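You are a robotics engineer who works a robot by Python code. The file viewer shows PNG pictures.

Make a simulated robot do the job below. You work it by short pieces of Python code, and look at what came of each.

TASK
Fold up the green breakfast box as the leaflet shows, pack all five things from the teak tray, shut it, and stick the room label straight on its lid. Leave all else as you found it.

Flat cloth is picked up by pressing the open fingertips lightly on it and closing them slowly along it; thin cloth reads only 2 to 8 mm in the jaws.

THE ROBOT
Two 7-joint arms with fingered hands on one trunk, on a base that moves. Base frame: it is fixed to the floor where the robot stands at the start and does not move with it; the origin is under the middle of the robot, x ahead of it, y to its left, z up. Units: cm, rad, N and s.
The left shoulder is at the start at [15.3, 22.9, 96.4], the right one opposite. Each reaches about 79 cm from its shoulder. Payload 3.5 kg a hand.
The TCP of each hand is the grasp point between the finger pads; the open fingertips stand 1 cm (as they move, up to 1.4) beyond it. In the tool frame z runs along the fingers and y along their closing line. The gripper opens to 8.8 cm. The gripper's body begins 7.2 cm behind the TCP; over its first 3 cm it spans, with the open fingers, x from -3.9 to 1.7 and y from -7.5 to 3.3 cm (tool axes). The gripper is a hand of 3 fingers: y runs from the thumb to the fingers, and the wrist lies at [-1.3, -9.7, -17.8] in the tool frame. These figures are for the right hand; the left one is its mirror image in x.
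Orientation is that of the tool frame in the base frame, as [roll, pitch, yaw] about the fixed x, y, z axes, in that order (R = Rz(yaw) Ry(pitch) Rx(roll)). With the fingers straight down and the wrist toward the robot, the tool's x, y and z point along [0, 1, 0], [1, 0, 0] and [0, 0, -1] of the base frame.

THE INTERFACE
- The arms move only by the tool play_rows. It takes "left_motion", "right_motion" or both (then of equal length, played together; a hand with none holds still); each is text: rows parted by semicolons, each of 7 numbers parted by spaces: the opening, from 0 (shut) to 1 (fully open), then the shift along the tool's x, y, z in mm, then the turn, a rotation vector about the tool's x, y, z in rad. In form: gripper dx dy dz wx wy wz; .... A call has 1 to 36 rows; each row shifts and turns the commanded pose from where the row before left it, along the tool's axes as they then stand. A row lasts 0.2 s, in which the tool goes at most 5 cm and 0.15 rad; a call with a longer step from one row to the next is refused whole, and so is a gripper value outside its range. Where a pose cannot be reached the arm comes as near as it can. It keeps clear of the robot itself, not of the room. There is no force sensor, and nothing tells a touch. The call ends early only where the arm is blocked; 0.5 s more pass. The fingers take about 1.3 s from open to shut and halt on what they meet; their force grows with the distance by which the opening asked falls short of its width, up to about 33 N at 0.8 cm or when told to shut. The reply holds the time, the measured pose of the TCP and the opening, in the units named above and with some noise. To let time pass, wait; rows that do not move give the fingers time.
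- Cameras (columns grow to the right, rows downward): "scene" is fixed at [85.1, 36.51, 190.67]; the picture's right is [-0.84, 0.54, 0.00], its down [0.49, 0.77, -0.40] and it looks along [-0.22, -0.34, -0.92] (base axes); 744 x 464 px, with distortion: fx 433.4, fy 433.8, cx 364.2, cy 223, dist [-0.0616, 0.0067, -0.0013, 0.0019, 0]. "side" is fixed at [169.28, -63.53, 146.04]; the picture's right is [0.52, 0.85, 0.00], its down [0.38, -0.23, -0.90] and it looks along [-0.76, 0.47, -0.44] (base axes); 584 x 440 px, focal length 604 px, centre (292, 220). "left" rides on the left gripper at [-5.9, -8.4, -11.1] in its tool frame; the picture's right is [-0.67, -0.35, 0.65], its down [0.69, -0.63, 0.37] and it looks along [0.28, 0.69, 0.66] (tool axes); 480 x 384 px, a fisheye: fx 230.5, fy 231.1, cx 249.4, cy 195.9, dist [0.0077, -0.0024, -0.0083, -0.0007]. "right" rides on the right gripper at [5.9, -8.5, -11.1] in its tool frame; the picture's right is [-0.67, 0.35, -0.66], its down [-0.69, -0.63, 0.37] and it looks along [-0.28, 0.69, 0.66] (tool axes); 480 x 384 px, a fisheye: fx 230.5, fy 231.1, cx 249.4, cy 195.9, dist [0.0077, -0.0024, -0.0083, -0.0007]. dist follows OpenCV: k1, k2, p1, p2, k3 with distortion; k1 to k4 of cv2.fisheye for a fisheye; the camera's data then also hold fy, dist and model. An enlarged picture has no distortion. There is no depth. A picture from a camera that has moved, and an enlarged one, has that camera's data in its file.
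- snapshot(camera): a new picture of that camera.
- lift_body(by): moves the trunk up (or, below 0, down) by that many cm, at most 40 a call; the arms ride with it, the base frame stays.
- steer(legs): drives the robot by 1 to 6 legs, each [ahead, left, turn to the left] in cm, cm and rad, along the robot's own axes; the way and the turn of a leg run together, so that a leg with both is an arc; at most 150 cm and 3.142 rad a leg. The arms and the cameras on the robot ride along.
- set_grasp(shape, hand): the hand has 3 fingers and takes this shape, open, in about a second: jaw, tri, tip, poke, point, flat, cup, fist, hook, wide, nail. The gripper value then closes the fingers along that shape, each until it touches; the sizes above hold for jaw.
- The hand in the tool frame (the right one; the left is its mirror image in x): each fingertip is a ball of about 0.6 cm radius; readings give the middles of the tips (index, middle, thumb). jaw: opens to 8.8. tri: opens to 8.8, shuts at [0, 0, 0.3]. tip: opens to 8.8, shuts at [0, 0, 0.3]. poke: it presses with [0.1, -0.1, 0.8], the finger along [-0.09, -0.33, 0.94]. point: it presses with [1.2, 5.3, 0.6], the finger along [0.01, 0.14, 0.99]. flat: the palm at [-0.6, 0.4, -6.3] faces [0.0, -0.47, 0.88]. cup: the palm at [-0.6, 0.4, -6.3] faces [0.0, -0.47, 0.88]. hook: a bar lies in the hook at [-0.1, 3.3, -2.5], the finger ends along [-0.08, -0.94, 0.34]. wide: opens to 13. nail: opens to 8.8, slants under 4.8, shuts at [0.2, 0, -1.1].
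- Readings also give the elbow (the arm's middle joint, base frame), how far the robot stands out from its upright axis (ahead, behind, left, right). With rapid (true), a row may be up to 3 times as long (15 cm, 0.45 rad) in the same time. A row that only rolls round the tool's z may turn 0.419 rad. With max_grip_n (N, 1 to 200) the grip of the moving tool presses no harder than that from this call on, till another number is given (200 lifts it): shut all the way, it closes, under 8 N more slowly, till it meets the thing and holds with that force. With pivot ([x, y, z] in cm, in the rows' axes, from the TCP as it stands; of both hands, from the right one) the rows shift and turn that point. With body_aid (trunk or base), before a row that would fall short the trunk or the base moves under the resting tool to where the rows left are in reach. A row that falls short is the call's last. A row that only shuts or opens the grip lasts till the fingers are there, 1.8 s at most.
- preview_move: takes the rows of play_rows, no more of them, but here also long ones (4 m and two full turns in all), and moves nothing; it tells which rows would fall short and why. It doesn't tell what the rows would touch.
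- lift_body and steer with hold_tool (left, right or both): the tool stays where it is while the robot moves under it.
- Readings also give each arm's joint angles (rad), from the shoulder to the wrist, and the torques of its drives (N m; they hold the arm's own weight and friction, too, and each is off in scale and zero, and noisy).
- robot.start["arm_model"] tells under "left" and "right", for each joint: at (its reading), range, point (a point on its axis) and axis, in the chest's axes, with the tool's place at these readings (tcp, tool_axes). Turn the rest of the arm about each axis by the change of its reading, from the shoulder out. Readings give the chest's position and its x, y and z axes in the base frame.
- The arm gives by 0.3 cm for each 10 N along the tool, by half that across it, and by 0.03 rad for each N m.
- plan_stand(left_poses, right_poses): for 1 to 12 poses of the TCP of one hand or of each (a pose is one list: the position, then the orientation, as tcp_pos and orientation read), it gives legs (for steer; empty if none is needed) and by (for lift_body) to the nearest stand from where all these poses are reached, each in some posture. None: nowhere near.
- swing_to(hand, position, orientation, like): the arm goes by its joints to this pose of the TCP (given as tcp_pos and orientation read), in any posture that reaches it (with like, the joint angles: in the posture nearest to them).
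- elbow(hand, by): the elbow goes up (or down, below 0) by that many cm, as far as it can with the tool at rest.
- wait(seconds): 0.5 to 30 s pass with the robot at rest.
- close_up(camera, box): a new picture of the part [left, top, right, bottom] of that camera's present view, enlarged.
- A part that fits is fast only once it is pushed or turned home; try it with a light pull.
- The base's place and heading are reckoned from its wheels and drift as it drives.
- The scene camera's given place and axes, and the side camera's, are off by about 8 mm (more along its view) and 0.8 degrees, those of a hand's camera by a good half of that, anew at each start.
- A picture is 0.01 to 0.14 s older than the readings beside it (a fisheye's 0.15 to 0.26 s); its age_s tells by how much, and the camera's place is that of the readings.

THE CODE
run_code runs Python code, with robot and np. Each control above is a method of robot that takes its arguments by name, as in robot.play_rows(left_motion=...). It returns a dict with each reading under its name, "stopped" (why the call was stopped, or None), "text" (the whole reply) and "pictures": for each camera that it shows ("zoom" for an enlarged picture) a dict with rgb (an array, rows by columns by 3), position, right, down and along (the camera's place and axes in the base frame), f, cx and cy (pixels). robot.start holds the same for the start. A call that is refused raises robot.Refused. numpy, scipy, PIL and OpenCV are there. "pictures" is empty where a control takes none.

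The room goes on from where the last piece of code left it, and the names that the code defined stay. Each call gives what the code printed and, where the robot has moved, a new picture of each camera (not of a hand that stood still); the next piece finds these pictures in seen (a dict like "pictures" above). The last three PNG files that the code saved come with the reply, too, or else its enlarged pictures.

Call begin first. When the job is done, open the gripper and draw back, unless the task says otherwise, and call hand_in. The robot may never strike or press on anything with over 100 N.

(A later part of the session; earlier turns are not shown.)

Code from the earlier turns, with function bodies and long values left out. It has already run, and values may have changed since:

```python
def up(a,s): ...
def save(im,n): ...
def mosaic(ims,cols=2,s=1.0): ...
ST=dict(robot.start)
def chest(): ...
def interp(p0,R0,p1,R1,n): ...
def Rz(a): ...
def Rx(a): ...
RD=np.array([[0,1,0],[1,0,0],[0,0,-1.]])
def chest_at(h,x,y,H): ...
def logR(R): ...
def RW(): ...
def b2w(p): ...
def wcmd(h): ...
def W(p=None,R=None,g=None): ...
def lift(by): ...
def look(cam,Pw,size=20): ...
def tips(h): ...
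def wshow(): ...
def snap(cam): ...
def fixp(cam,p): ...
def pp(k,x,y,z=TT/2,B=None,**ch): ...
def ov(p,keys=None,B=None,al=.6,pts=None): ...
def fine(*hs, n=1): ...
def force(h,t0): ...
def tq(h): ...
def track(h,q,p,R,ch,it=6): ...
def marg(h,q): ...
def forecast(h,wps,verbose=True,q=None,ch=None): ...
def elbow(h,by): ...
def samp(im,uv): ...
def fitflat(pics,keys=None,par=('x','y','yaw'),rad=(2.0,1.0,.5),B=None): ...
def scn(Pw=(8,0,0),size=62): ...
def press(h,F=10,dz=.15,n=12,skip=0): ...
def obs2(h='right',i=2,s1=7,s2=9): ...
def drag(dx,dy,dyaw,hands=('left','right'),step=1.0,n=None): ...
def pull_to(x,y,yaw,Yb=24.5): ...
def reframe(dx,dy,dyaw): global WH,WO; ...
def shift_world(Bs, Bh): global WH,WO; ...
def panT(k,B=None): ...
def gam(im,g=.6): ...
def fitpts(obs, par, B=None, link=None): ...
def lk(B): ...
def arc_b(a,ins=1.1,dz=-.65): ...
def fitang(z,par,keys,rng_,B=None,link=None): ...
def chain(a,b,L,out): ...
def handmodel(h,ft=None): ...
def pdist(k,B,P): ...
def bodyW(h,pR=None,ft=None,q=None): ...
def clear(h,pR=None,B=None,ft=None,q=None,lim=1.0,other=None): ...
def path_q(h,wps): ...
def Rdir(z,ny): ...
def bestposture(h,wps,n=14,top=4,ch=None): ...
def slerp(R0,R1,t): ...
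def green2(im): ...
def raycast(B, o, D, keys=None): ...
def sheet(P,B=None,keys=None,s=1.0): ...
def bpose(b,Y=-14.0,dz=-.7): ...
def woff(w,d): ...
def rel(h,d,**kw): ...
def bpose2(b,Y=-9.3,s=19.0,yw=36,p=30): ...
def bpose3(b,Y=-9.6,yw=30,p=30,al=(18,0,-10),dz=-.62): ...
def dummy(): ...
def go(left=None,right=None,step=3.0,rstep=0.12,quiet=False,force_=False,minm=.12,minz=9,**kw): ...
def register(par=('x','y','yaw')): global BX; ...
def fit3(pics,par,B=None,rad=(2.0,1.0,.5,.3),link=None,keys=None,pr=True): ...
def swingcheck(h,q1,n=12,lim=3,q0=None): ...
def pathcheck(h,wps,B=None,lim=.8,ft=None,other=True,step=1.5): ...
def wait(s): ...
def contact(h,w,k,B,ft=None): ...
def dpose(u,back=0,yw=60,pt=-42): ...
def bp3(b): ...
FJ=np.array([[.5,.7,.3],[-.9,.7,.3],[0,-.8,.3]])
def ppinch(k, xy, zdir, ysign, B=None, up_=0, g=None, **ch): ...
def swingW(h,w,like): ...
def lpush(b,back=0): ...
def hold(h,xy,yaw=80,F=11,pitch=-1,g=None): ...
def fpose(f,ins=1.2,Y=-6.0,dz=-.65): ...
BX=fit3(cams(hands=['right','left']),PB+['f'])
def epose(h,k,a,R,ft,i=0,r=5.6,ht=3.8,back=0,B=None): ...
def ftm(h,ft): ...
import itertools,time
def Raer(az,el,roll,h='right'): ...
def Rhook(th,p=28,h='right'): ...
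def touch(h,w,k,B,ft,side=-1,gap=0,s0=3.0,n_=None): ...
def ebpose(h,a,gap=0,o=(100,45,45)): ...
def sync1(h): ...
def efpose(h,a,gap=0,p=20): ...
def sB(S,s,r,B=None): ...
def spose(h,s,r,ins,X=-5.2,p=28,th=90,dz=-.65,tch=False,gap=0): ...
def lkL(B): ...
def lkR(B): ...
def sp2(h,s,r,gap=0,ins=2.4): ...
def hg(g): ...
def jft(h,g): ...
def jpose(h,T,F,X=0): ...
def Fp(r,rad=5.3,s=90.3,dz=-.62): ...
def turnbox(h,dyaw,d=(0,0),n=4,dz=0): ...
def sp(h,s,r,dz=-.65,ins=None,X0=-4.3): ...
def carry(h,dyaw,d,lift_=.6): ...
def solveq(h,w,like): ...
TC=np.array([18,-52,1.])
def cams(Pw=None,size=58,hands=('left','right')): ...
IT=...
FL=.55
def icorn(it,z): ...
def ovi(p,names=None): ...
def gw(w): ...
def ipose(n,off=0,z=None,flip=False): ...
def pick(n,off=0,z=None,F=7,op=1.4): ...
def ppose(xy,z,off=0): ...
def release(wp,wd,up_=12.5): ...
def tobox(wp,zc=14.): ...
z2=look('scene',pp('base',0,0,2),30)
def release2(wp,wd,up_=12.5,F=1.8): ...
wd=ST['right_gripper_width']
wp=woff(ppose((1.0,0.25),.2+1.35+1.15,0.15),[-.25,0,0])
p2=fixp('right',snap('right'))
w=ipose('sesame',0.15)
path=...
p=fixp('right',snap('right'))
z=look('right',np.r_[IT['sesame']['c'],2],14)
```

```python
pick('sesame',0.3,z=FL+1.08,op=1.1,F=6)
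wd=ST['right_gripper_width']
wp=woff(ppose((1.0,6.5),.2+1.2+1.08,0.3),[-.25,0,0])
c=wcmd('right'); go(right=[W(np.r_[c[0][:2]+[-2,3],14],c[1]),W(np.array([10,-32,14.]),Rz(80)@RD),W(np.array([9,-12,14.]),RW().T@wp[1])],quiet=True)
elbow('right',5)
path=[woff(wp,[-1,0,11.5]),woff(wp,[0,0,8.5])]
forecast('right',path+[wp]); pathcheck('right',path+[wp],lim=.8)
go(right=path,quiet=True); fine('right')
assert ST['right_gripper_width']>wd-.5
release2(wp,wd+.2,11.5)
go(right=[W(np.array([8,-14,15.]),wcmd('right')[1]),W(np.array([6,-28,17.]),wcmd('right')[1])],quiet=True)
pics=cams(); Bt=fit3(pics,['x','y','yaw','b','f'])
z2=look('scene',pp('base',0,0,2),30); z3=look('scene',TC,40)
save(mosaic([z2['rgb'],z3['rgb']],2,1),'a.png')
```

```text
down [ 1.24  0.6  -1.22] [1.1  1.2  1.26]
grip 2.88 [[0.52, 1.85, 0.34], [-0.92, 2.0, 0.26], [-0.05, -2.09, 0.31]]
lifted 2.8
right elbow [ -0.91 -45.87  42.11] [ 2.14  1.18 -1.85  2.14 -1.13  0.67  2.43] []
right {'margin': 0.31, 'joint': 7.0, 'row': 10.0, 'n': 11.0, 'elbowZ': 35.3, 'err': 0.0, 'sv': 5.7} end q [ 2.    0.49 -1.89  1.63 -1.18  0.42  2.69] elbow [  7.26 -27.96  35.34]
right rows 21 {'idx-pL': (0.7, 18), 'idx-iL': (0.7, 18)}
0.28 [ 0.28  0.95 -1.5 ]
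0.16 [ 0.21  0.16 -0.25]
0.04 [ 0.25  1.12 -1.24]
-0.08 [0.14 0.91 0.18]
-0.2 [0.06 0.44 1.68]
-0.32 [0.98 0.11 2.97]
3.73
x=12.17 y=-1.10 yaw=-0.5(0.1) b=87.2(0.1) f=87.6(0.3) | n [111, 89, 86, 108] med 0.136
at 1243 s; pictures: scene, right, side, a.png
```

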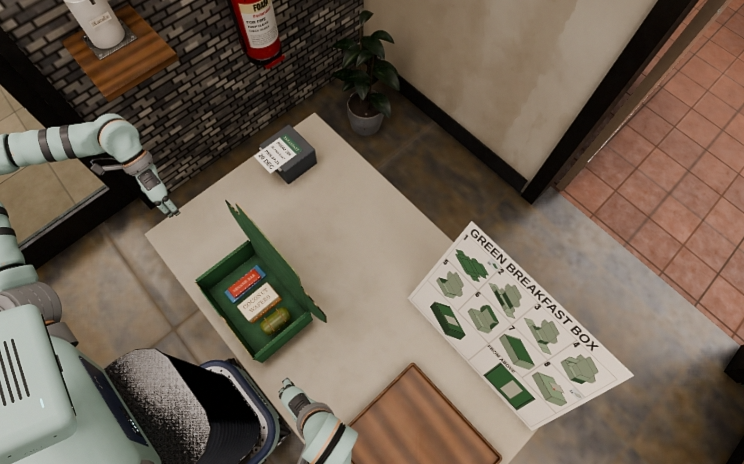

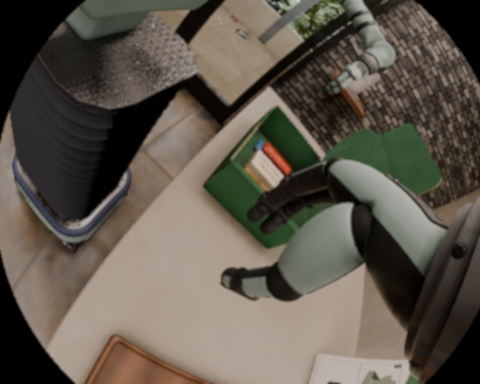

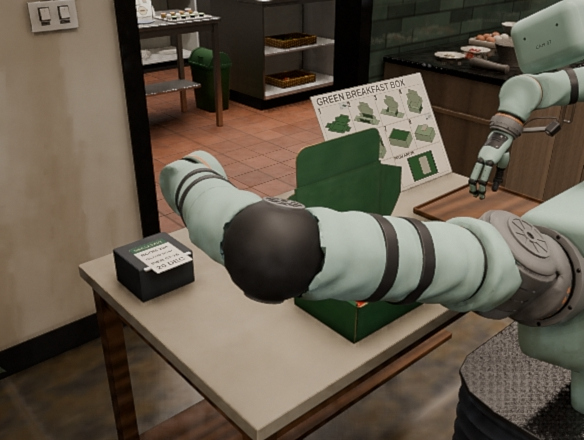

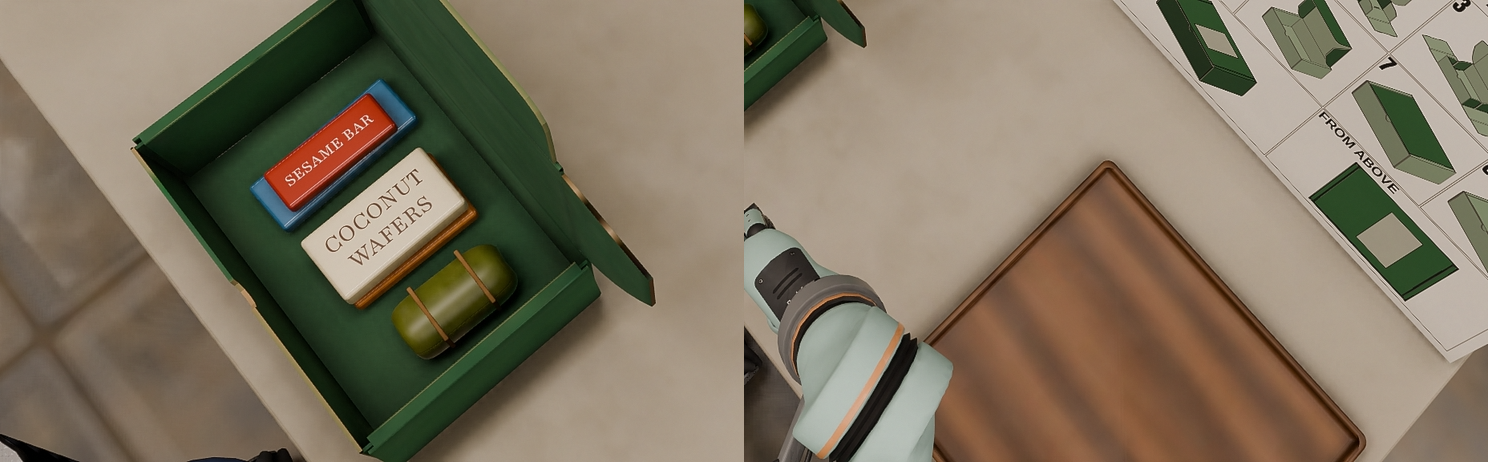

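```python
BX.update(x=12.0,y=-1.1,yaw=-.45,b=87.,f=88.,dR=-2.,dL=0.)
def dp(h,a,sl=25,ys=1,up_=0,g=None,B=None,xy=(26.6,16.0)):
    k='d'+h[0].upper(); sy=1 if h=='left' else -1
    return ppinch(k,(xy[0],sy*xy[1]),(-np.cos(np.radians(sl)),-sy*np.sin(np.radians(sl))),ys,B=B,up_=up_,g=g,**{k:a})
for ys in (1,-1):
  for sl in (0,25,45):
    for h in ('right','left'):
        k='d'+h[0].upper(); out={}
        for a in (0,30,60,90,113):
            for kk,v in clear(h,dp(h,a,sl,ys),dict(BX,**{k:a}),ftm(h,FJ),None,1.0).items():
                if not kk.endswith(k) and v<out.get(kk,(9,))[0]: out[kk]=(v,a)
        print(ys,sl,h,out)
        if h=='right' and len(out)<4 or h=='left' and len(out)<4: bestposture(h,[dp(h,0,sl,ys,up_=5)]+[dp(h,a,sl,ys) for a in (0,30,60,90,113)],top=2)
dummy()
```

```text
1 0 right {}
1 0 left {}
  start [ 2.29  0.65 -2.36  0.85 -1.63  2.86 -0.96] end [ 2.22  1.32 -1.89  1.93 -1.1   0.86  2.52] margin 0.00 elbowZ 40 sv 2.4
1 25 right {}
  start [ 2.25  0.72 -2.29  0.93 -1.01  2.47 -0.72] end [ 2.88  0.69 -2.59  2.13  0.55 -0.07  1.61] margin -0.02 elbowZ 42 sv 4.1
  start [ 2.29  0.68 -2.42  0.92 -2.13 -2.47 -2.  ] end [ 2.83  0.77 -2.51  2.13 -2.03  0.16 -2.26] margin -0.17 elbowZ 43 sv 3.3
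1 25 left {}
  start [ 2.13  0.9  -2.08  0.89 -1.53  2.79 -1.02] end [ 2.39  1.34 -2.03  2.22 -1.85  0.68  3.13] margin -0.13 elbowZ 38 sv 2.7
  start [ 2.28  0.78 -2.55  0.88 -1.15  2.69 -1.14] end [ 2.91  0.92 -2.77  2.2   0.76  0.01  1.11] margin -0.28 elbowZ 43 sv 2.9
1 45 right {}
  start [ 2.03  0.93 -1.94  1.   -1.    2.38 -0.73] end [ 2.9   0.6  -2.52  2.3   0.55 -0.61  1.8 ] margin 0.04 elbowZ 38 sv 4.8
  start [ 1.74  0.94 -1.3   1.   -1.47  2.53 -0.58] end [ 1.78  0.99 -1.25  2.32 -2.77  1.56  3.12] margin -0.12 elbowZ 28 sv 4.5
1 45 left {}
  start [ 1.97  1.01 -1.94  0.86 -1.47  2.84 -1.23] end [ 2.3   1.33 -1.94  2.43 -2.6   0.97  3.46] margin -0.46 elbowZ 36 sv 2.1
-1 0 right {'cam-t': (-0.9, 90), 'flange-t': (-0.6, 113)}
  start [ 2.46  1.09 -1.95  1.92 -1.9   1.24 -2.16] end [ 2.41  0.38 -2.1   1.24 -1.61  2.32 -1.09] margin 0.47 elbowZ 46 sv 7.2
  start [ 2.26  1.13 -1.68  1.92 -2.06  1.44 -2.24] end [ 2.29  0.44 -1.88  1.24 -1.92  2.53 -1.14] margin 0.33 elbowZ 43 sv 7.3
-1 0 left {'cam-t': (-0.9, 90), 'flange-t': (-0.6, 113)}
  start [ 2.41  1.33 -1.95  1.97 -1.93  1.25 -2.36] end [ 2.35  0.66 -2.03  1.48 -1.79  2.31 -1.06] margin 0.43 elbowZ 45 sv 9.2
  start [ 2.18  1.37 -1.65  1.97 -2.06  1.42 -2.43] end [ 2.22  0.71 -1.82  1.48 -2.09  2.56 -1.16] margin 0.30 elbowZ 41 sv 9.3
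-1 25 right {'cam-t': (-0.4, 113)}
  start [ 2.27  1.39 -1.85  2.02 -1.77  0.87 -2.03] end [ 2.41  0.4  -1.94  1.49 -1.91  2.28 -0.6 ] margin 0.28 elbowZ 43 sv 7.1
  start [ 1.91  1.4  -1.39  2.02 -1.93  1.1  -2.11] end [ 2.25  0.45 -1.72  1.49 -2.32  2.61 -0.77] margin 0.25 elbowZ 38 sv 9.2
-1 25 left {'cam-t': (-0.4, 113)}
  start [ 2.75  0.12  2.56  1.95 -1.11 -1.35 -0.78] end [ 2.89 -0.69  2.75  1.72 -2.11 -1.46  2.36] margin -0.39 elbowZ 37 sv 5.0
  start [ 2.57 -0.1   2.29  1.96 -0.79 -1.73 -0.58] end [ 2.76 -0.82  2.5   1.73 -1.9  -1.58  2.29] margin -0.52 elbowZ 32 sv 9.1
-1 45 right {}
  start [ 1.94  1.56 -1.65  2.06 -1.58  0.54 -2.03] end [ 2.29  0.37 -1.8   1.62 -2.47  2.63 -0.5 ] margin 0.04 elbowZ 38 sv 4.4
  start [ 2.31  1.51 -2.11  2.05 -1.39  0.35 -2.07] end [ 2.34  0.35 -1.86  1.62 -2.32  2.5  -0.4 ] margin 0.09 elbowZ 41 sv 2.4
-1 45 left {}
  start [ 1.78  1.72 -1.54  1.95 -1.17  0.62 -2.61] end [ 2.23  0.64 -1.79  1.89 -2.61  2.66 -0.5 ] margin 0.00 elbowZ 37 sv 4.5
  start [ 2.19  1.7  -2.01  1.95 -1.01  0.53 -2.7 ] end [ 2.37  0.59 -1.95  1.89 -2.27  2.34 -0.27] margin -0.00 elbowZ 40 sv 2.9
at 1243 s; pictures: a.png
```

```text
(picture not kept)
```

```python
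print(chest(),b2w(chest()[0]))
dummy()
```

```text
(array([130.29,   8.13, 108.45]), array([[-0.96,  0.18, -0.22],
       [-0.18, -0.98, -0.04],
       [-0.22, -0.  ,  0.98]])) [-28.34  -5.24  28.3 ]
at 1243 s; pictures: a.png
```

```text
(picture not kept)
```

```python
import io,contextlib
def dp(h,a,sl=25,ys=1,up_=0,g=None,B=None,xy=(26.6,16.0),tilt=0,lead=0):
    k='d'+h[0].upper(); sy=1 if h=='left' else -1
    Bq=dict(B or BX,**{k:a}); P=pp(k,xy[0],sy*xy[1],B=Bq); R=panT(k,dict(Bq,**{k:a+lead}))[0]
    z=R@np.array([-np.cos(np.radians(sl)),-sy*np.sin(np.radians(sl)),0]); Rt=Rdir(z,R[:,2]*ys)@Rx(tilt)
    return W(P-Rt[:,2]*.3-z*up_,Rt,g)
Xr,Yr,Hr=ST['robot x, y, heading']
def evalpath(h,wps,q0,ch):
    q=np.array(q0,float); p0,R0=wps[0][:2]; mm=9; ez=99; sv_=99; er=0; qs=[]
    for w in wps:
        k=max(1,int(max(np.linalg.norm(w[0]-p0)/4,np.linalg.norm(logR(R0.T@w[1]))/.2))+1)
        for p,R in interp(p0,R0,w[0],w[1],k):
            q,e,P,sv=track(h,q,p,R,ch,4); mm=min(mm,marg(h,q)[0]); ez=min(ez,b2w(P[3])[2]); sv_=min(sv_,sv); er=max(er,e)
        p0,R0=w[:2]; qs.append(q.copy())
    return mm,ez,sv_,er,qs
t00=time.time(); RES=[]
for hh in (11.4,23):
  ch=chest_at(hh,Xr,Yr,Hr)
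  for ys,sl,t0_,t1_ in ((1,25,20,0),(1,25,-20,0),(1,45,20,0),(1,45,-20,0),(1,25,0,0),(-1,25,0,0),(-1,35,0,15),(-1,35,0,-15)):
    row=[]
    for h in ('right','left'):
        wps=[dp(h,0,sl,ys,up_=4,tilt=t0_)]+[dp(h,a,sl,ys,tilt=np.interp(a,[0,113],[t0_,t1_])) for a in (0,30,60,90,113)]
        with contextlib.redirect_stdout(io.StringIO()): r=bestposture(h,wps,n=8,top=1,ch=ch)
        row.append(r[0] if r else None)
    print(hh,ys,sl,t0_,t1_,[None if t is None else 'm%.2f ez%.0f sv%.1f'%t[3:] for t in row]); RES.append(((hh,ys,sl,t0_,t1_),row))
print(time.time()-t00); dummy()
```

```text
11.4 1 25 20 0 ['m-0.45 ez16 sv4.1', 'm0.14 ez32 sv7.9']
11.4 1 25 -20 0 [None, None]
11.4 1 45 20 0 ['m0.03 ez42 sv9.0', 'm0.08 ez25 sv7.3']
11.4 1 45 -20 0 [None, None]
11.4 1 25 0 0 ['m-0.04 ez42 sv4.8', 'm0.03 ez29 sv3.2']
11.4 -1 25 0 0 ['m0.26 ez43 sv7.4', 'm0.20 ez44 sv6.0']
11.4 -1 35 0 15 ['m-0.52 ez35 sv7.7', 'm0.11 ez39 sv5.7']
11.4 -1 35 0 -15 ['m0.15 ez43 sv5.0', 'm-0.54 ez32 sv4.8']
23 1 25 20 0 ['m0.23 ez33 sv8.6', 'm0.11 ez35 sv8.0']
23 1 25 -20 0 [None, None]
23 1 45 20 0 ['m0.40 ez46 sv7.1', 'm0.22 ez45 sv6.1']
23 1 45 -20 0 [None, None]
23 1 25 0 0 [None, None]
23 -1 25 0 0 ['m0.22 ez47 sv4.6', 'm0.17 ez48 sv3.8']
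23 -1 35 0 15 ['m0.11 ez49 sv5.9', 'm0.09 ez52 sv6.7']
23 -1 35 0 -15 ['m-0.09 ez44 sv5.3', 'm-0.25 ez13 sv8.1']
19.041810274124146
at 1243 s; pictures: a.png
```

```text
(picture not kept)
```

```python
ch=chest_at(23,Xr,Yr,Hr)
q0s={h:RES[10][1][i][1] for i,h in enumerate(('right','left'))}; print(q0s,[t[2] for t in RES[10][1]])
As=(0,15,30,45,60,75,90,102,113)
for sl,t0_,t1_ in ((45,20,0),(45,25,-10),(45,25,10),(35,25,0),(35,25,-10),(55,20,0),(55,20,-15)):
    s='%d %d %d '%(sl,t0_,t1_); bodies={}
    for h in ('right','left'):
        k='d'+h[0].upper(); wps=[dp(h,0,sl,1,up_=4,tilt=t0_)]+[dp(h,a,sl,1,tilt=np.interp(a,[0,113],[t0_,t1_])) for a in As]
        q=track(h,q0s[h],*wps[0][:2],ch,25)[0]; mm,ez,sv_,er,qs=evalpath(h,wps,q,ch); out={}
        for a,w in zip(As,wps[1:]):
            for kk,v in clear(h,w,dict(BX,**{k:a}),ftm(h,FJ),None,.6).items():
                if 'tip-'+k not in kk and v<out.get(kk,(9,))[0]: out[kk]=(v,a)
        s+='| %s m%.2f ez%.0f sv%.1f e%.1f %s'%(h,mm,ez,sv_,er,out); bodies[h]=bodyW(h,wps[-1],ftm(h,FJ))
    a,b=bodies['right'],bodies['left']; print(s,'gap %.1f'%(np.linalg.norm(a[1][:,None]-b[1][None],axis=2)-a[2][:,None]-b[2][None]).min())
dummy()
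```

```text
{'right': array([ 1.73,  0.88, -2.02,  1.13, -0.6 ,  1.56, -0.48]), 'left': array([ 1.78,  0.9 , -2.31,  0.99, -0.52,  1.79, -0.81])} [array([ 1.89,  0.77, -2.  ,  2.1 ,  0.68, -1.06,  1.27]), array([ 1.53,  1.12, -1.69,  2.2 ,  0.67, -1.  ,  0.83])]
45 20 0 | right m0.39 ez46 sv7.1 e0.0 {'thb-dR': (-0.2, 0)}| left m0.21 ez45 sv6.0 e0.2 {'thb-dL': (-0.2, 0)} gap 7.7
45 25 -10 | right m0.38 ez46 sv7.9 e0.0 {'thb-dR': (-0.3, 0), 'mid-dR': (0.6, 113)}| left m0.22 ez41 sv5.7 e0.2 {'thb-dL': (-0.3, 0), 'mid-dL': (0.6, 113)} gap 9.8
45 25 10 | right m0.31 ez47 sv7.9 e0.0 {'thb-dR': (-0.3, 0)}| left m0.20 ez49 sv7.0 e0.2 {'thb-dL': (-0.3, 0)} gap 5.6
35 25 0 | right m0.24 ez49 sv8.0 e0.0 {'thb-dR': (-0.3, 0)}| left m0.11 ez51 sv7.4 e0.2 {'thb-dL': (-0.3, 0)} gap 8.4
35 25 -10 | right m0.38 ez49 sv8.0 e0.0 {'thb-dR': (-0.3, 0), 'mid-dR': (0.6, 113)}| left m0.13 ez47 sv6.7 e0.2 {'thb-dL': (-0.3, 0), 'mid-dL': (0.6, 113)} gap 10.4
55 20 0 | right m0.33 ez40 sv6.8 e0.0 {'thb-dR': (-0.2, 0)}| left m0.27 ez33 sv4.7 e0.2 {'thb-dL': (-0.2, 0)} gap 7.1
55 20 -15 | right m0.34 ez34 sv6.8 e0.0 {'thb-dR': (-0.2, 0), 'mid-dR': (0.4, 113)}| left m0.30 ez28 sv3.6 e0.2 {'thb-dL': (-0.2, 0), 'mid-dL': (0.4, 113)} gap 10.3
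at 1243 s; pictures: a.png
```

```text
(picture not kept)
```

```python
lift(11.6); wshow()
def dq(h,a,up_=0,g=None,B=None,lead=0): return dp(h,a,45,1,up_=up_,g=g,B=B,xy=(26.8,16.2),tilt=np.interp(a,[0,113],[14,-5]),lead=lead)
PRE={}
for h in ('right','left'):
    wps=[dq(h,0,up_=9)]+[dq(h,a) for a in As]
    q=track(h,q0s[h],*wps[0][:2],chest(),25)[0]; mm,ez,sv_,er,qs=evalpath(h,wps,q,chest()); print(h,mm,ez,sv_,er,qs[0],qs[-1],b2w(wps[0][0]))
    PRE[h]=(wps[0],qs[0]); swingcheck(h,qs[0],lim=4)
dummy()
```

```text
lift None [-28.2, 17.2] [-32.72  -5.39  40.46]
left at [10.16 27.12 28.38] err [0. 0. 0.] rot [0.0, 0.0, 0.0] w 3.08 tips [[9.66, 24.98, 28.06], [10.95, 24.92, 27.92], [10.14, 29.31, 28.21]] q [ 1.41  1.62 -1.32  1.72 -1.17  1.49  1.42]
   elbow [-15.9   45.76  48.58]
right at [  6.09 -28.05  28.55] err [0. 0. 0.] rot [0.0, 0.0, 0.0] w 3.73 tips [[5.53, -25.53, 28.16], [7.01, -25.6, 28.19], [6.13, -30.65, 28.17]] q [ 1.38  1.58 -1.2   2.05 -1.21  1.25  1.87]
   elbow [-15.11 -55.64  48.18]
right 0.3581960972163274 45.085140203173744 5.76978946263113 4.8477700185789645e-08 [ 1.78  0.88 -2.05  0.98 -0.74  1.93 -0.67] [ 1.74  0.86 -1.85  2.15  0.59 -1.06  1.16] [ 21.   -23.94  25.53]
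swing tcp range [  5.6  -28.21  23.28] [ 21.   -23.94  28.75] {}
left 0.21744054054402584 41.94359733771628 3.833209565856239 0.17305839395419548 [ 1.78  0.87 -2.35  0.75 -0.76  2.26 -1.09] [ 1.35  1.19 -1.5   2.24  0.62 -0.93  0.7 ] [21.36 21.6  25.53]
swing tcp range [ 9.77 21.6  21.88] [21.36 27.18 28.65] {}
at 1245 s; pictures: scene, right, left, side, a.png
```

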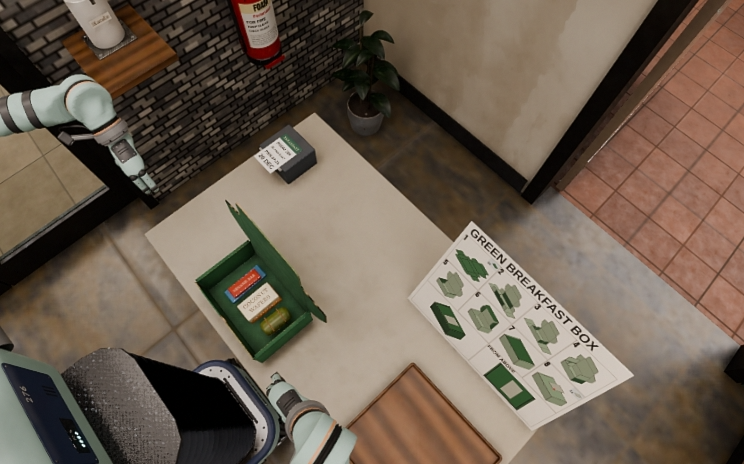

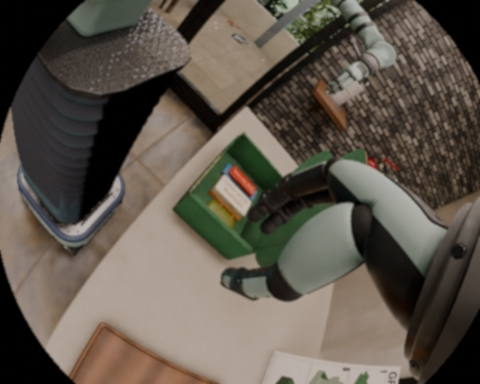

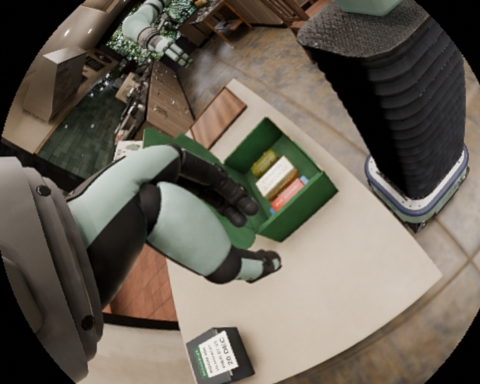

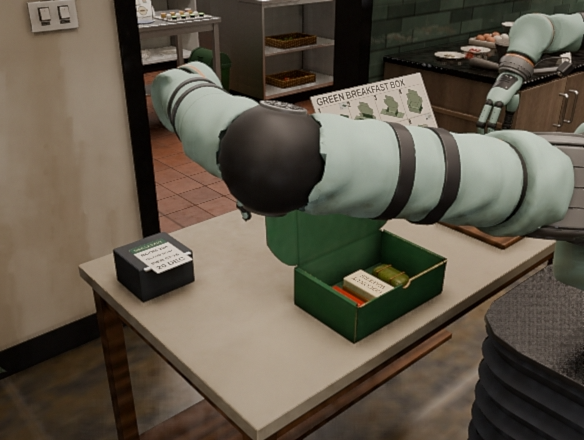

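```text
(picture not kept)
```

```python
for h in ('right','left'): swingW(h,PRE[h][0],list(PRE[h][1]))
go(left=[(None,None,.35)],right=[(None,None,.35)],quiet=True,max_grip_n=200)
pics=cams((18,-1,15),50); Bt=fit3(pics,['x','y','yaw','b','l','dL','dR'])
for i in (2,3): fit3(pics[i:i+1],['x','y'],Bt)
save(sheet(pics,Bt),'a.png')
```

```text
right swing None [ 20.98 -23.95  25.47] [ 1.76  0.92 -1.99  1.02 -0.78  1.9  -0.63] elbow [ -0.54 -42.53  48.46]
left swing None [21.34 21.6  25.48] [ 1.82  0.92 -2.32  0.83 -0.76  2.21 -1.04] elbow [-0.67 31.58 48.43]
x=11.76 y=-1.03 yaw=-0.4(0.1) b=87.1(0.5) l=-0.9(0.7) dL=-1.7(0.6) dR=-3.3(0.7) | n [112, 111, 121, 136] med 0.102
x=11.74 y=-1.06 | n [121] med 0.074
x=11.67 y=-0.38 | n [139] med 0.050
at 1252 s; pictures: scene, right, left, side, a.png
```

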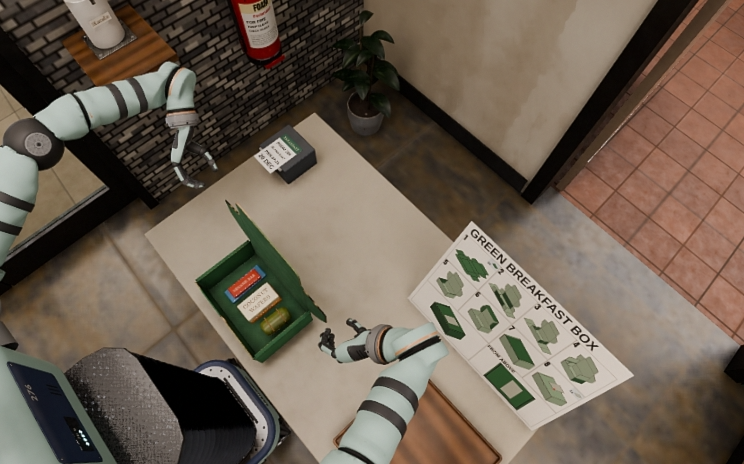

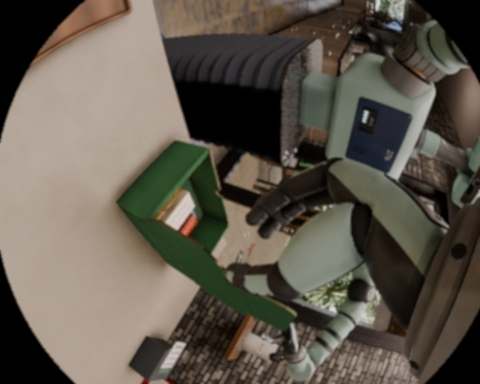

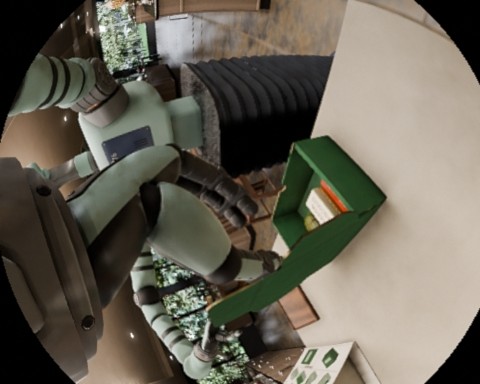

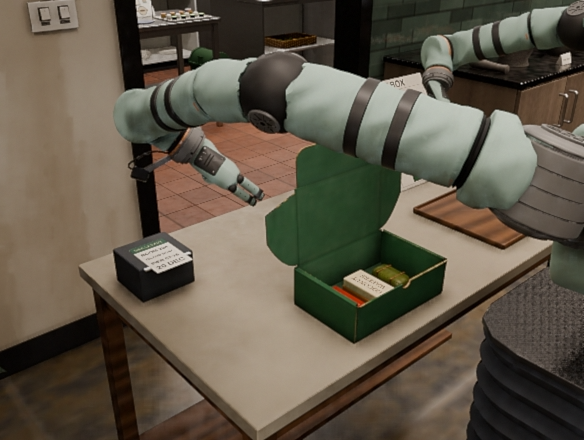

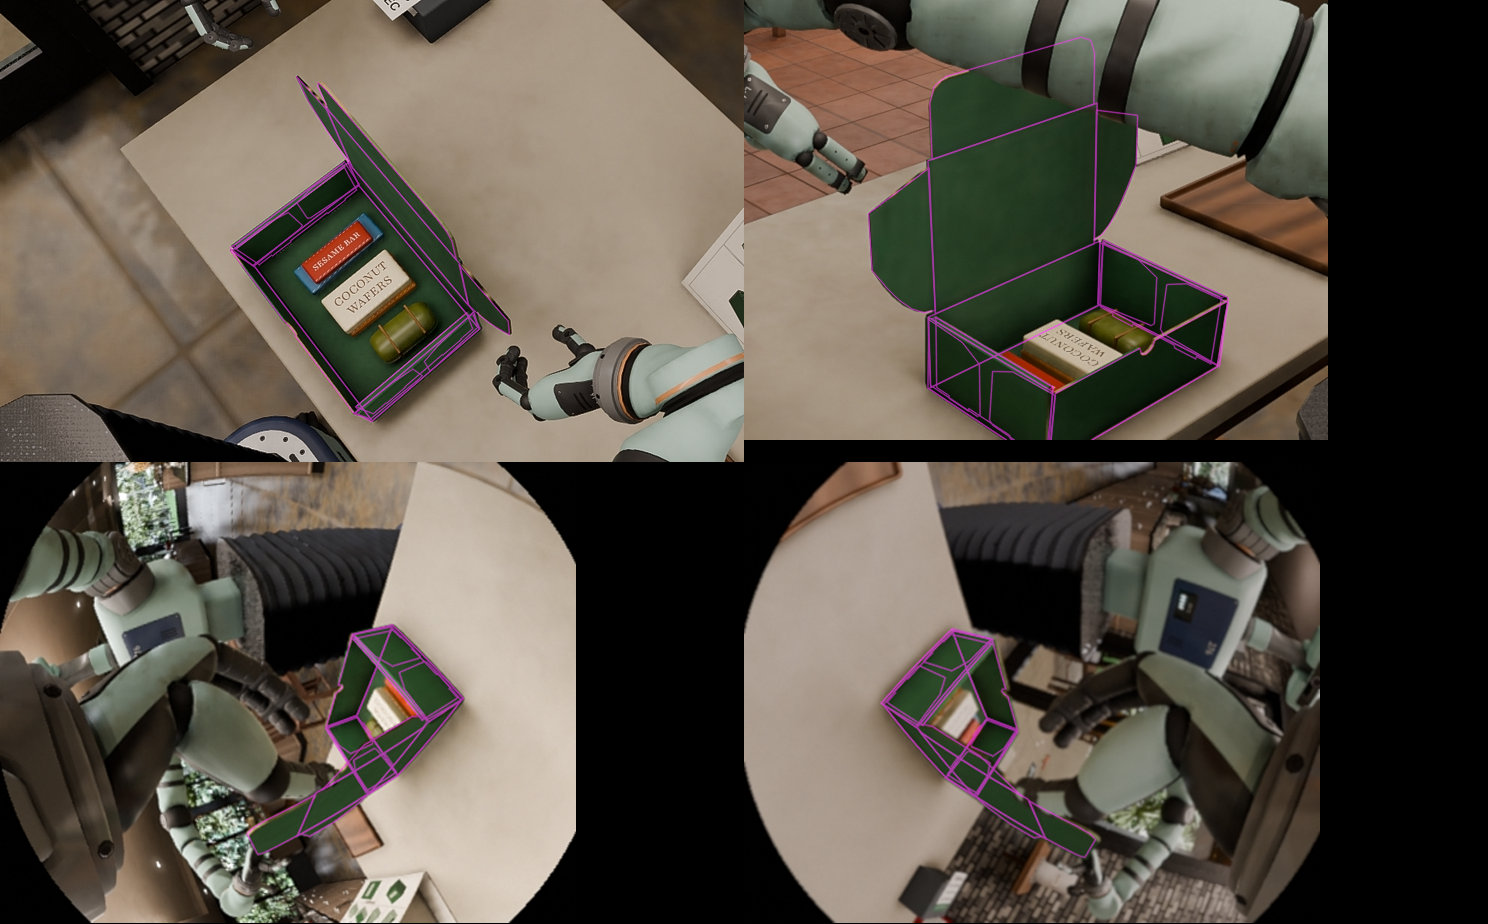

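```python
BX.update(Bt); BH={'left':dict(BX),'right':dict(BX,y=-.8)}
def both(f,**kw): return go(left=f('left'),right=f('right'),quiet=True,**kw)
a0={'left':-1.5,'right':-3}
both(lambda h:[dq(h,a0[h],up_=4,B=BH[h])]); fine('left','right')
both(lambda h:[dq(h,a0[h],B=BH[h])],step=1.5)
both(lambda h:[(None,None,0.)],max_grip_n=20); print(ST['left_fingertips'],ST['right_fingertips'])
both(lambda h:[dq(h,a,B=BH[h],lead=min(a*.5,6)) for a in (5,12,20,28,35)],rstep=.1)
pics=cams((18,-1,15),50); Bt=fit3(pics,['x','y','yaw','l','dL','dR'],dict(BX,dL=33,dR=33))
save(sheet(pics,Bt),'a.png')
```

```text
[[-0.38, 0.4, 0.21], [0.91, 0.32, 0.28], [-0.02, -0.67, 0.23]] [[0.61, 0.13, 0.26], [-0.81, 0.37, 0.33], [0.0, -0.79, 0.18]]
x=12.06 y=-1.05 yaw=-0.7(0.1) l=2.2(0.1) dL=33.1(0.5) dR=26.9(1.2) | n [100, 102, 114, 110] med 0.082
at 1260 s; pictures: scene, right, left, side, a.png
```

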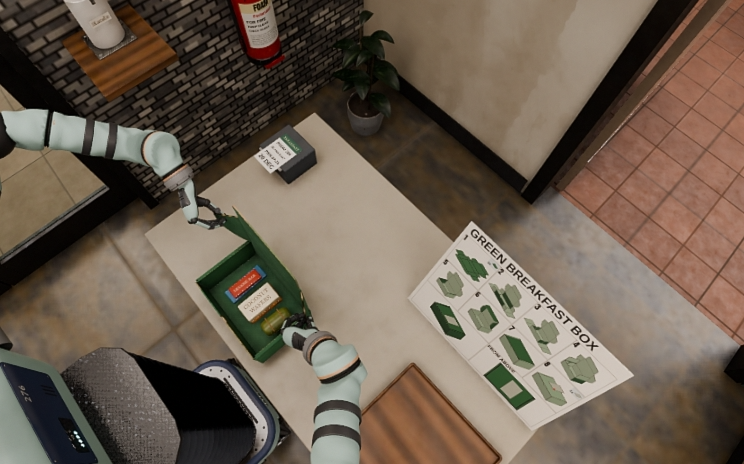

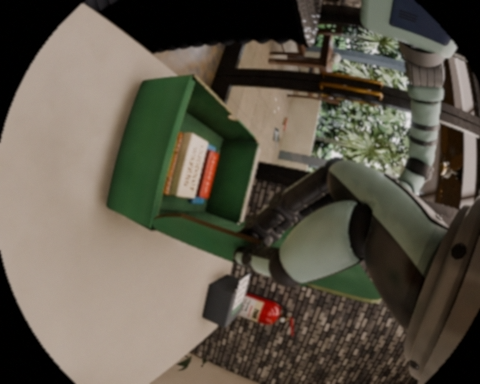

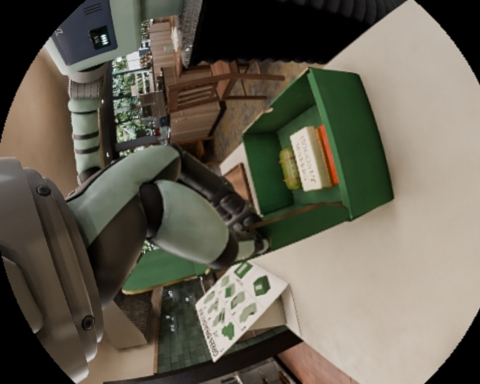

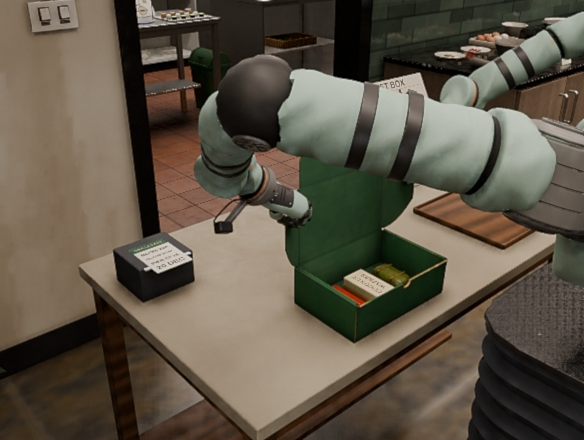

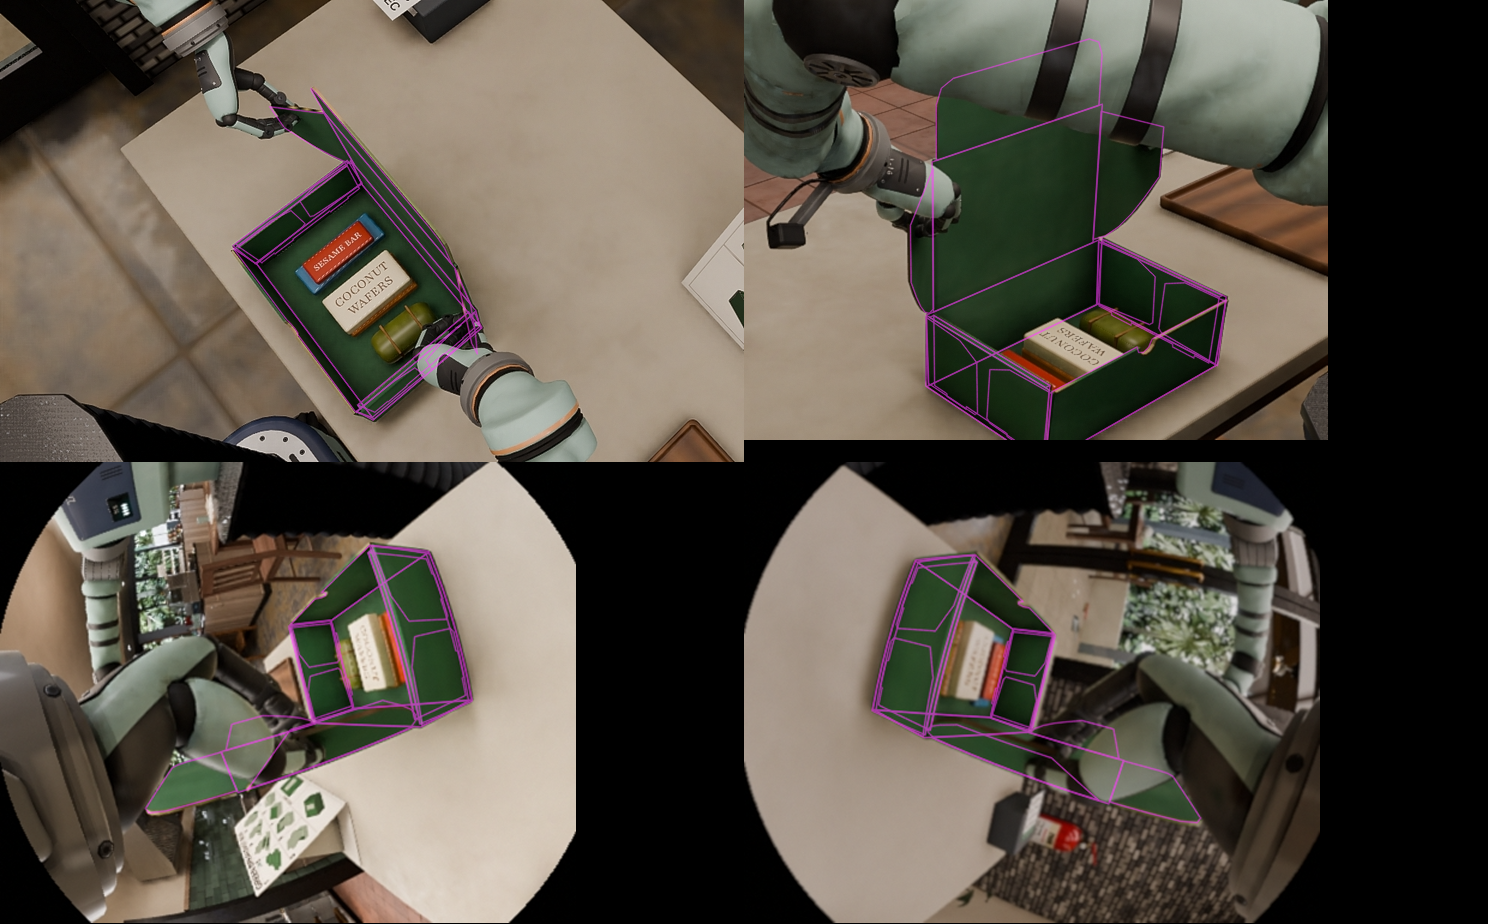

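```python
for h in ('left','right'): forecast(h,[dq(h,a,B=BH[h],lead=6) for a in (45,60,75,90,102,113)])
both(lambda h:[dq(h,a,B=BH[h],lead=6) for a in (45,55,65,75)],rstep=.1)
pics=cams((18,-1,15),50); Bt=fit3(pics,['x','y','yaw','l','dL','dR'],dict(Bt,dL=72,dR=70))
save(sheet(pics,Bt),'a.png'); print(ST['left_joint angles'],ST['right_joint angles'])
```

```text
left {'margin': 0.27, 'joint': 4.0, 'row': 11.0, 'n': 12.0, 'elbowZ': 48.5, 'err': 0.17, 'sv': 7.8} end q [ 1.7   1.11 -1.9   2.24  0.53 -1.    1.12] elbow [-3.55 36.36 48.47]
right {'margin': 0.36, 'joint': 4.0, 'row': 9.0, 'n': 12.0, 'elbowZ': 49.1, 'err': 0.0, 'sv': 9.8} end q [ 1.86  0.76 -1.96  2.13  0.67 -1.16  1.37] elbow [  0.91 -37.22  50.61]
x=11.78 y=-0.90 yaw=-0.6(0.1) l=0.4(0.1) dL=74.9(1.0) dR=73.8(1.4) | n [106, 102, 122, 115] med 0.093
[1.799, 1.314, -2.107, 2.08, 0.084, -0.01, 0.56] [1.859, 1.045, -2.08, 2.086, 0.098, -0.264, 0.855]
at 1262 s; pictures: scene, right, left, side, a.png
```

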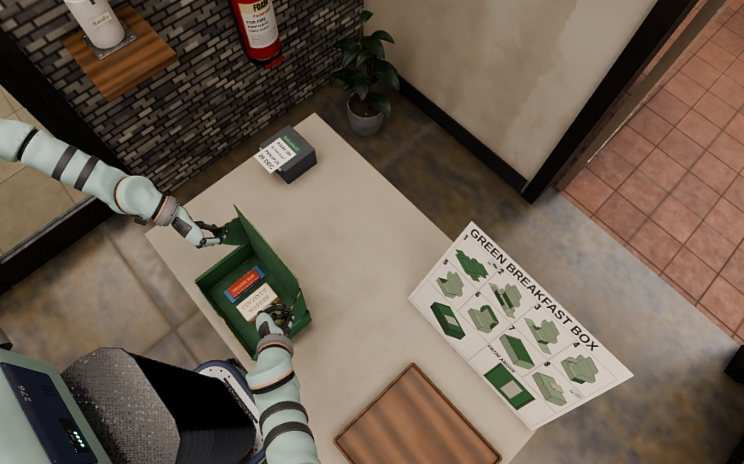

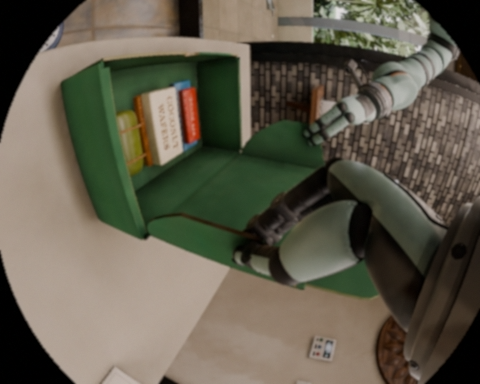

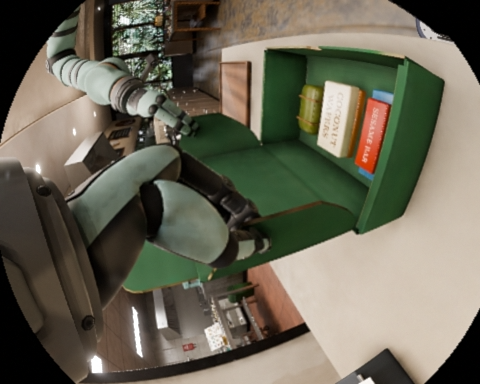

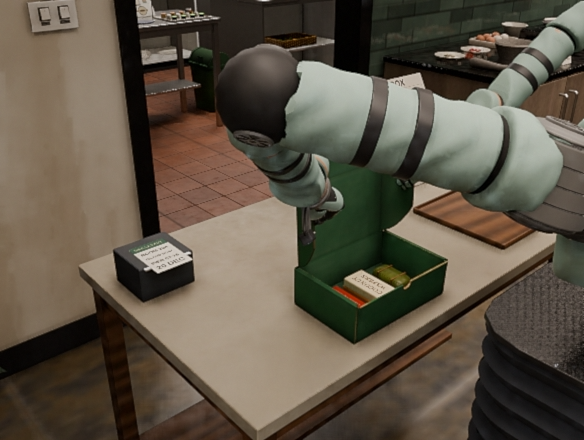

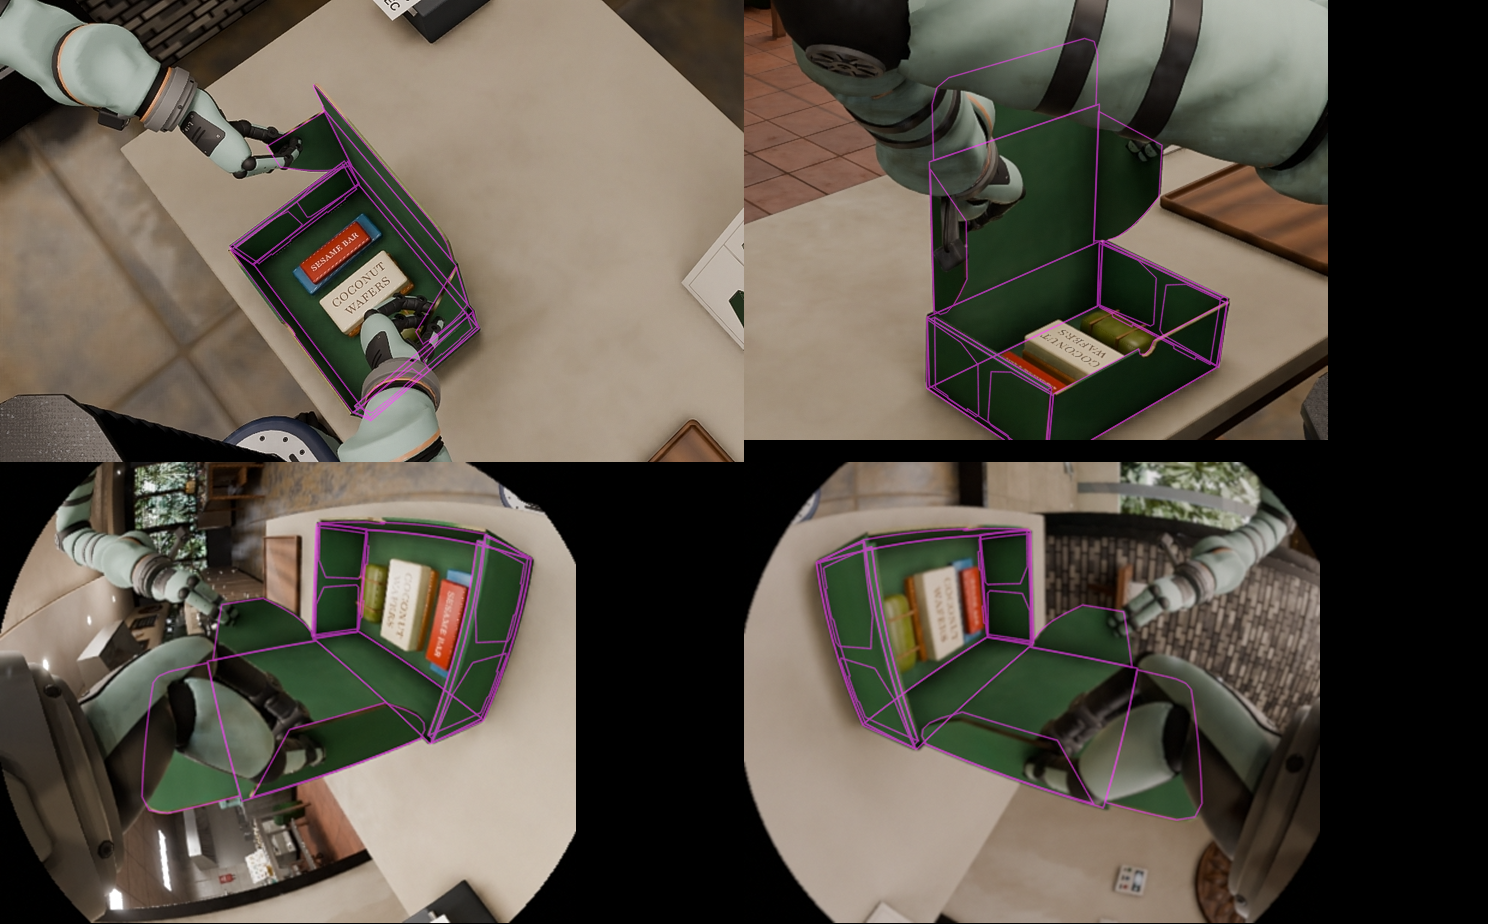

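```python
both(lambda h:[dq(h,a,B=BH[h],lead=l_) for a,l_ in ((85,5),(95,4),(105,2),(113,1))],rstep=.1)
pics0=cams((18,-1,15),50); Bt1=fit3(pics0,['x','y','yaw','l','dL','dR'],dict(Bt,dL=113,dR=113))
wait(15)
both(lambda h:[dq(h,a,B=BH[h],lead=0) for a in (104,95,86)],rstep=.1)
both(lambda h:[(None,None,.35)],max_grip_n=200); wait(.5)
pics=cams((18,-1,15),50); Bt=fit3(pics,['x','y','yaw','l','dL','dR'],dict(Bt,dL=86,dR=86))
save(mosaic([ov(pics0[0],None,Bt1),ov(pics[0],None,Bt),ov(pics[2],None,Bt),ov(pics[3],None,Bt)],2,1),'a.png')
```

```text
x=11.73 y=-0.90 yaw=-0.5(0.1) l=0.2(0.1) dL=120.0(1.0) dR=110.7(0.6) | n [115, 112, 98, 84] med 0.072
x=11.71 y=-0.62 yaw=-0.5(0.1) l=-0.4(0.1) dL=92.6(1.2) dR=80.1(1.1) | n [98, 106, 118, 115] med 0.062
at 1284 s; pictures: scene, right, left, side, a.png
```

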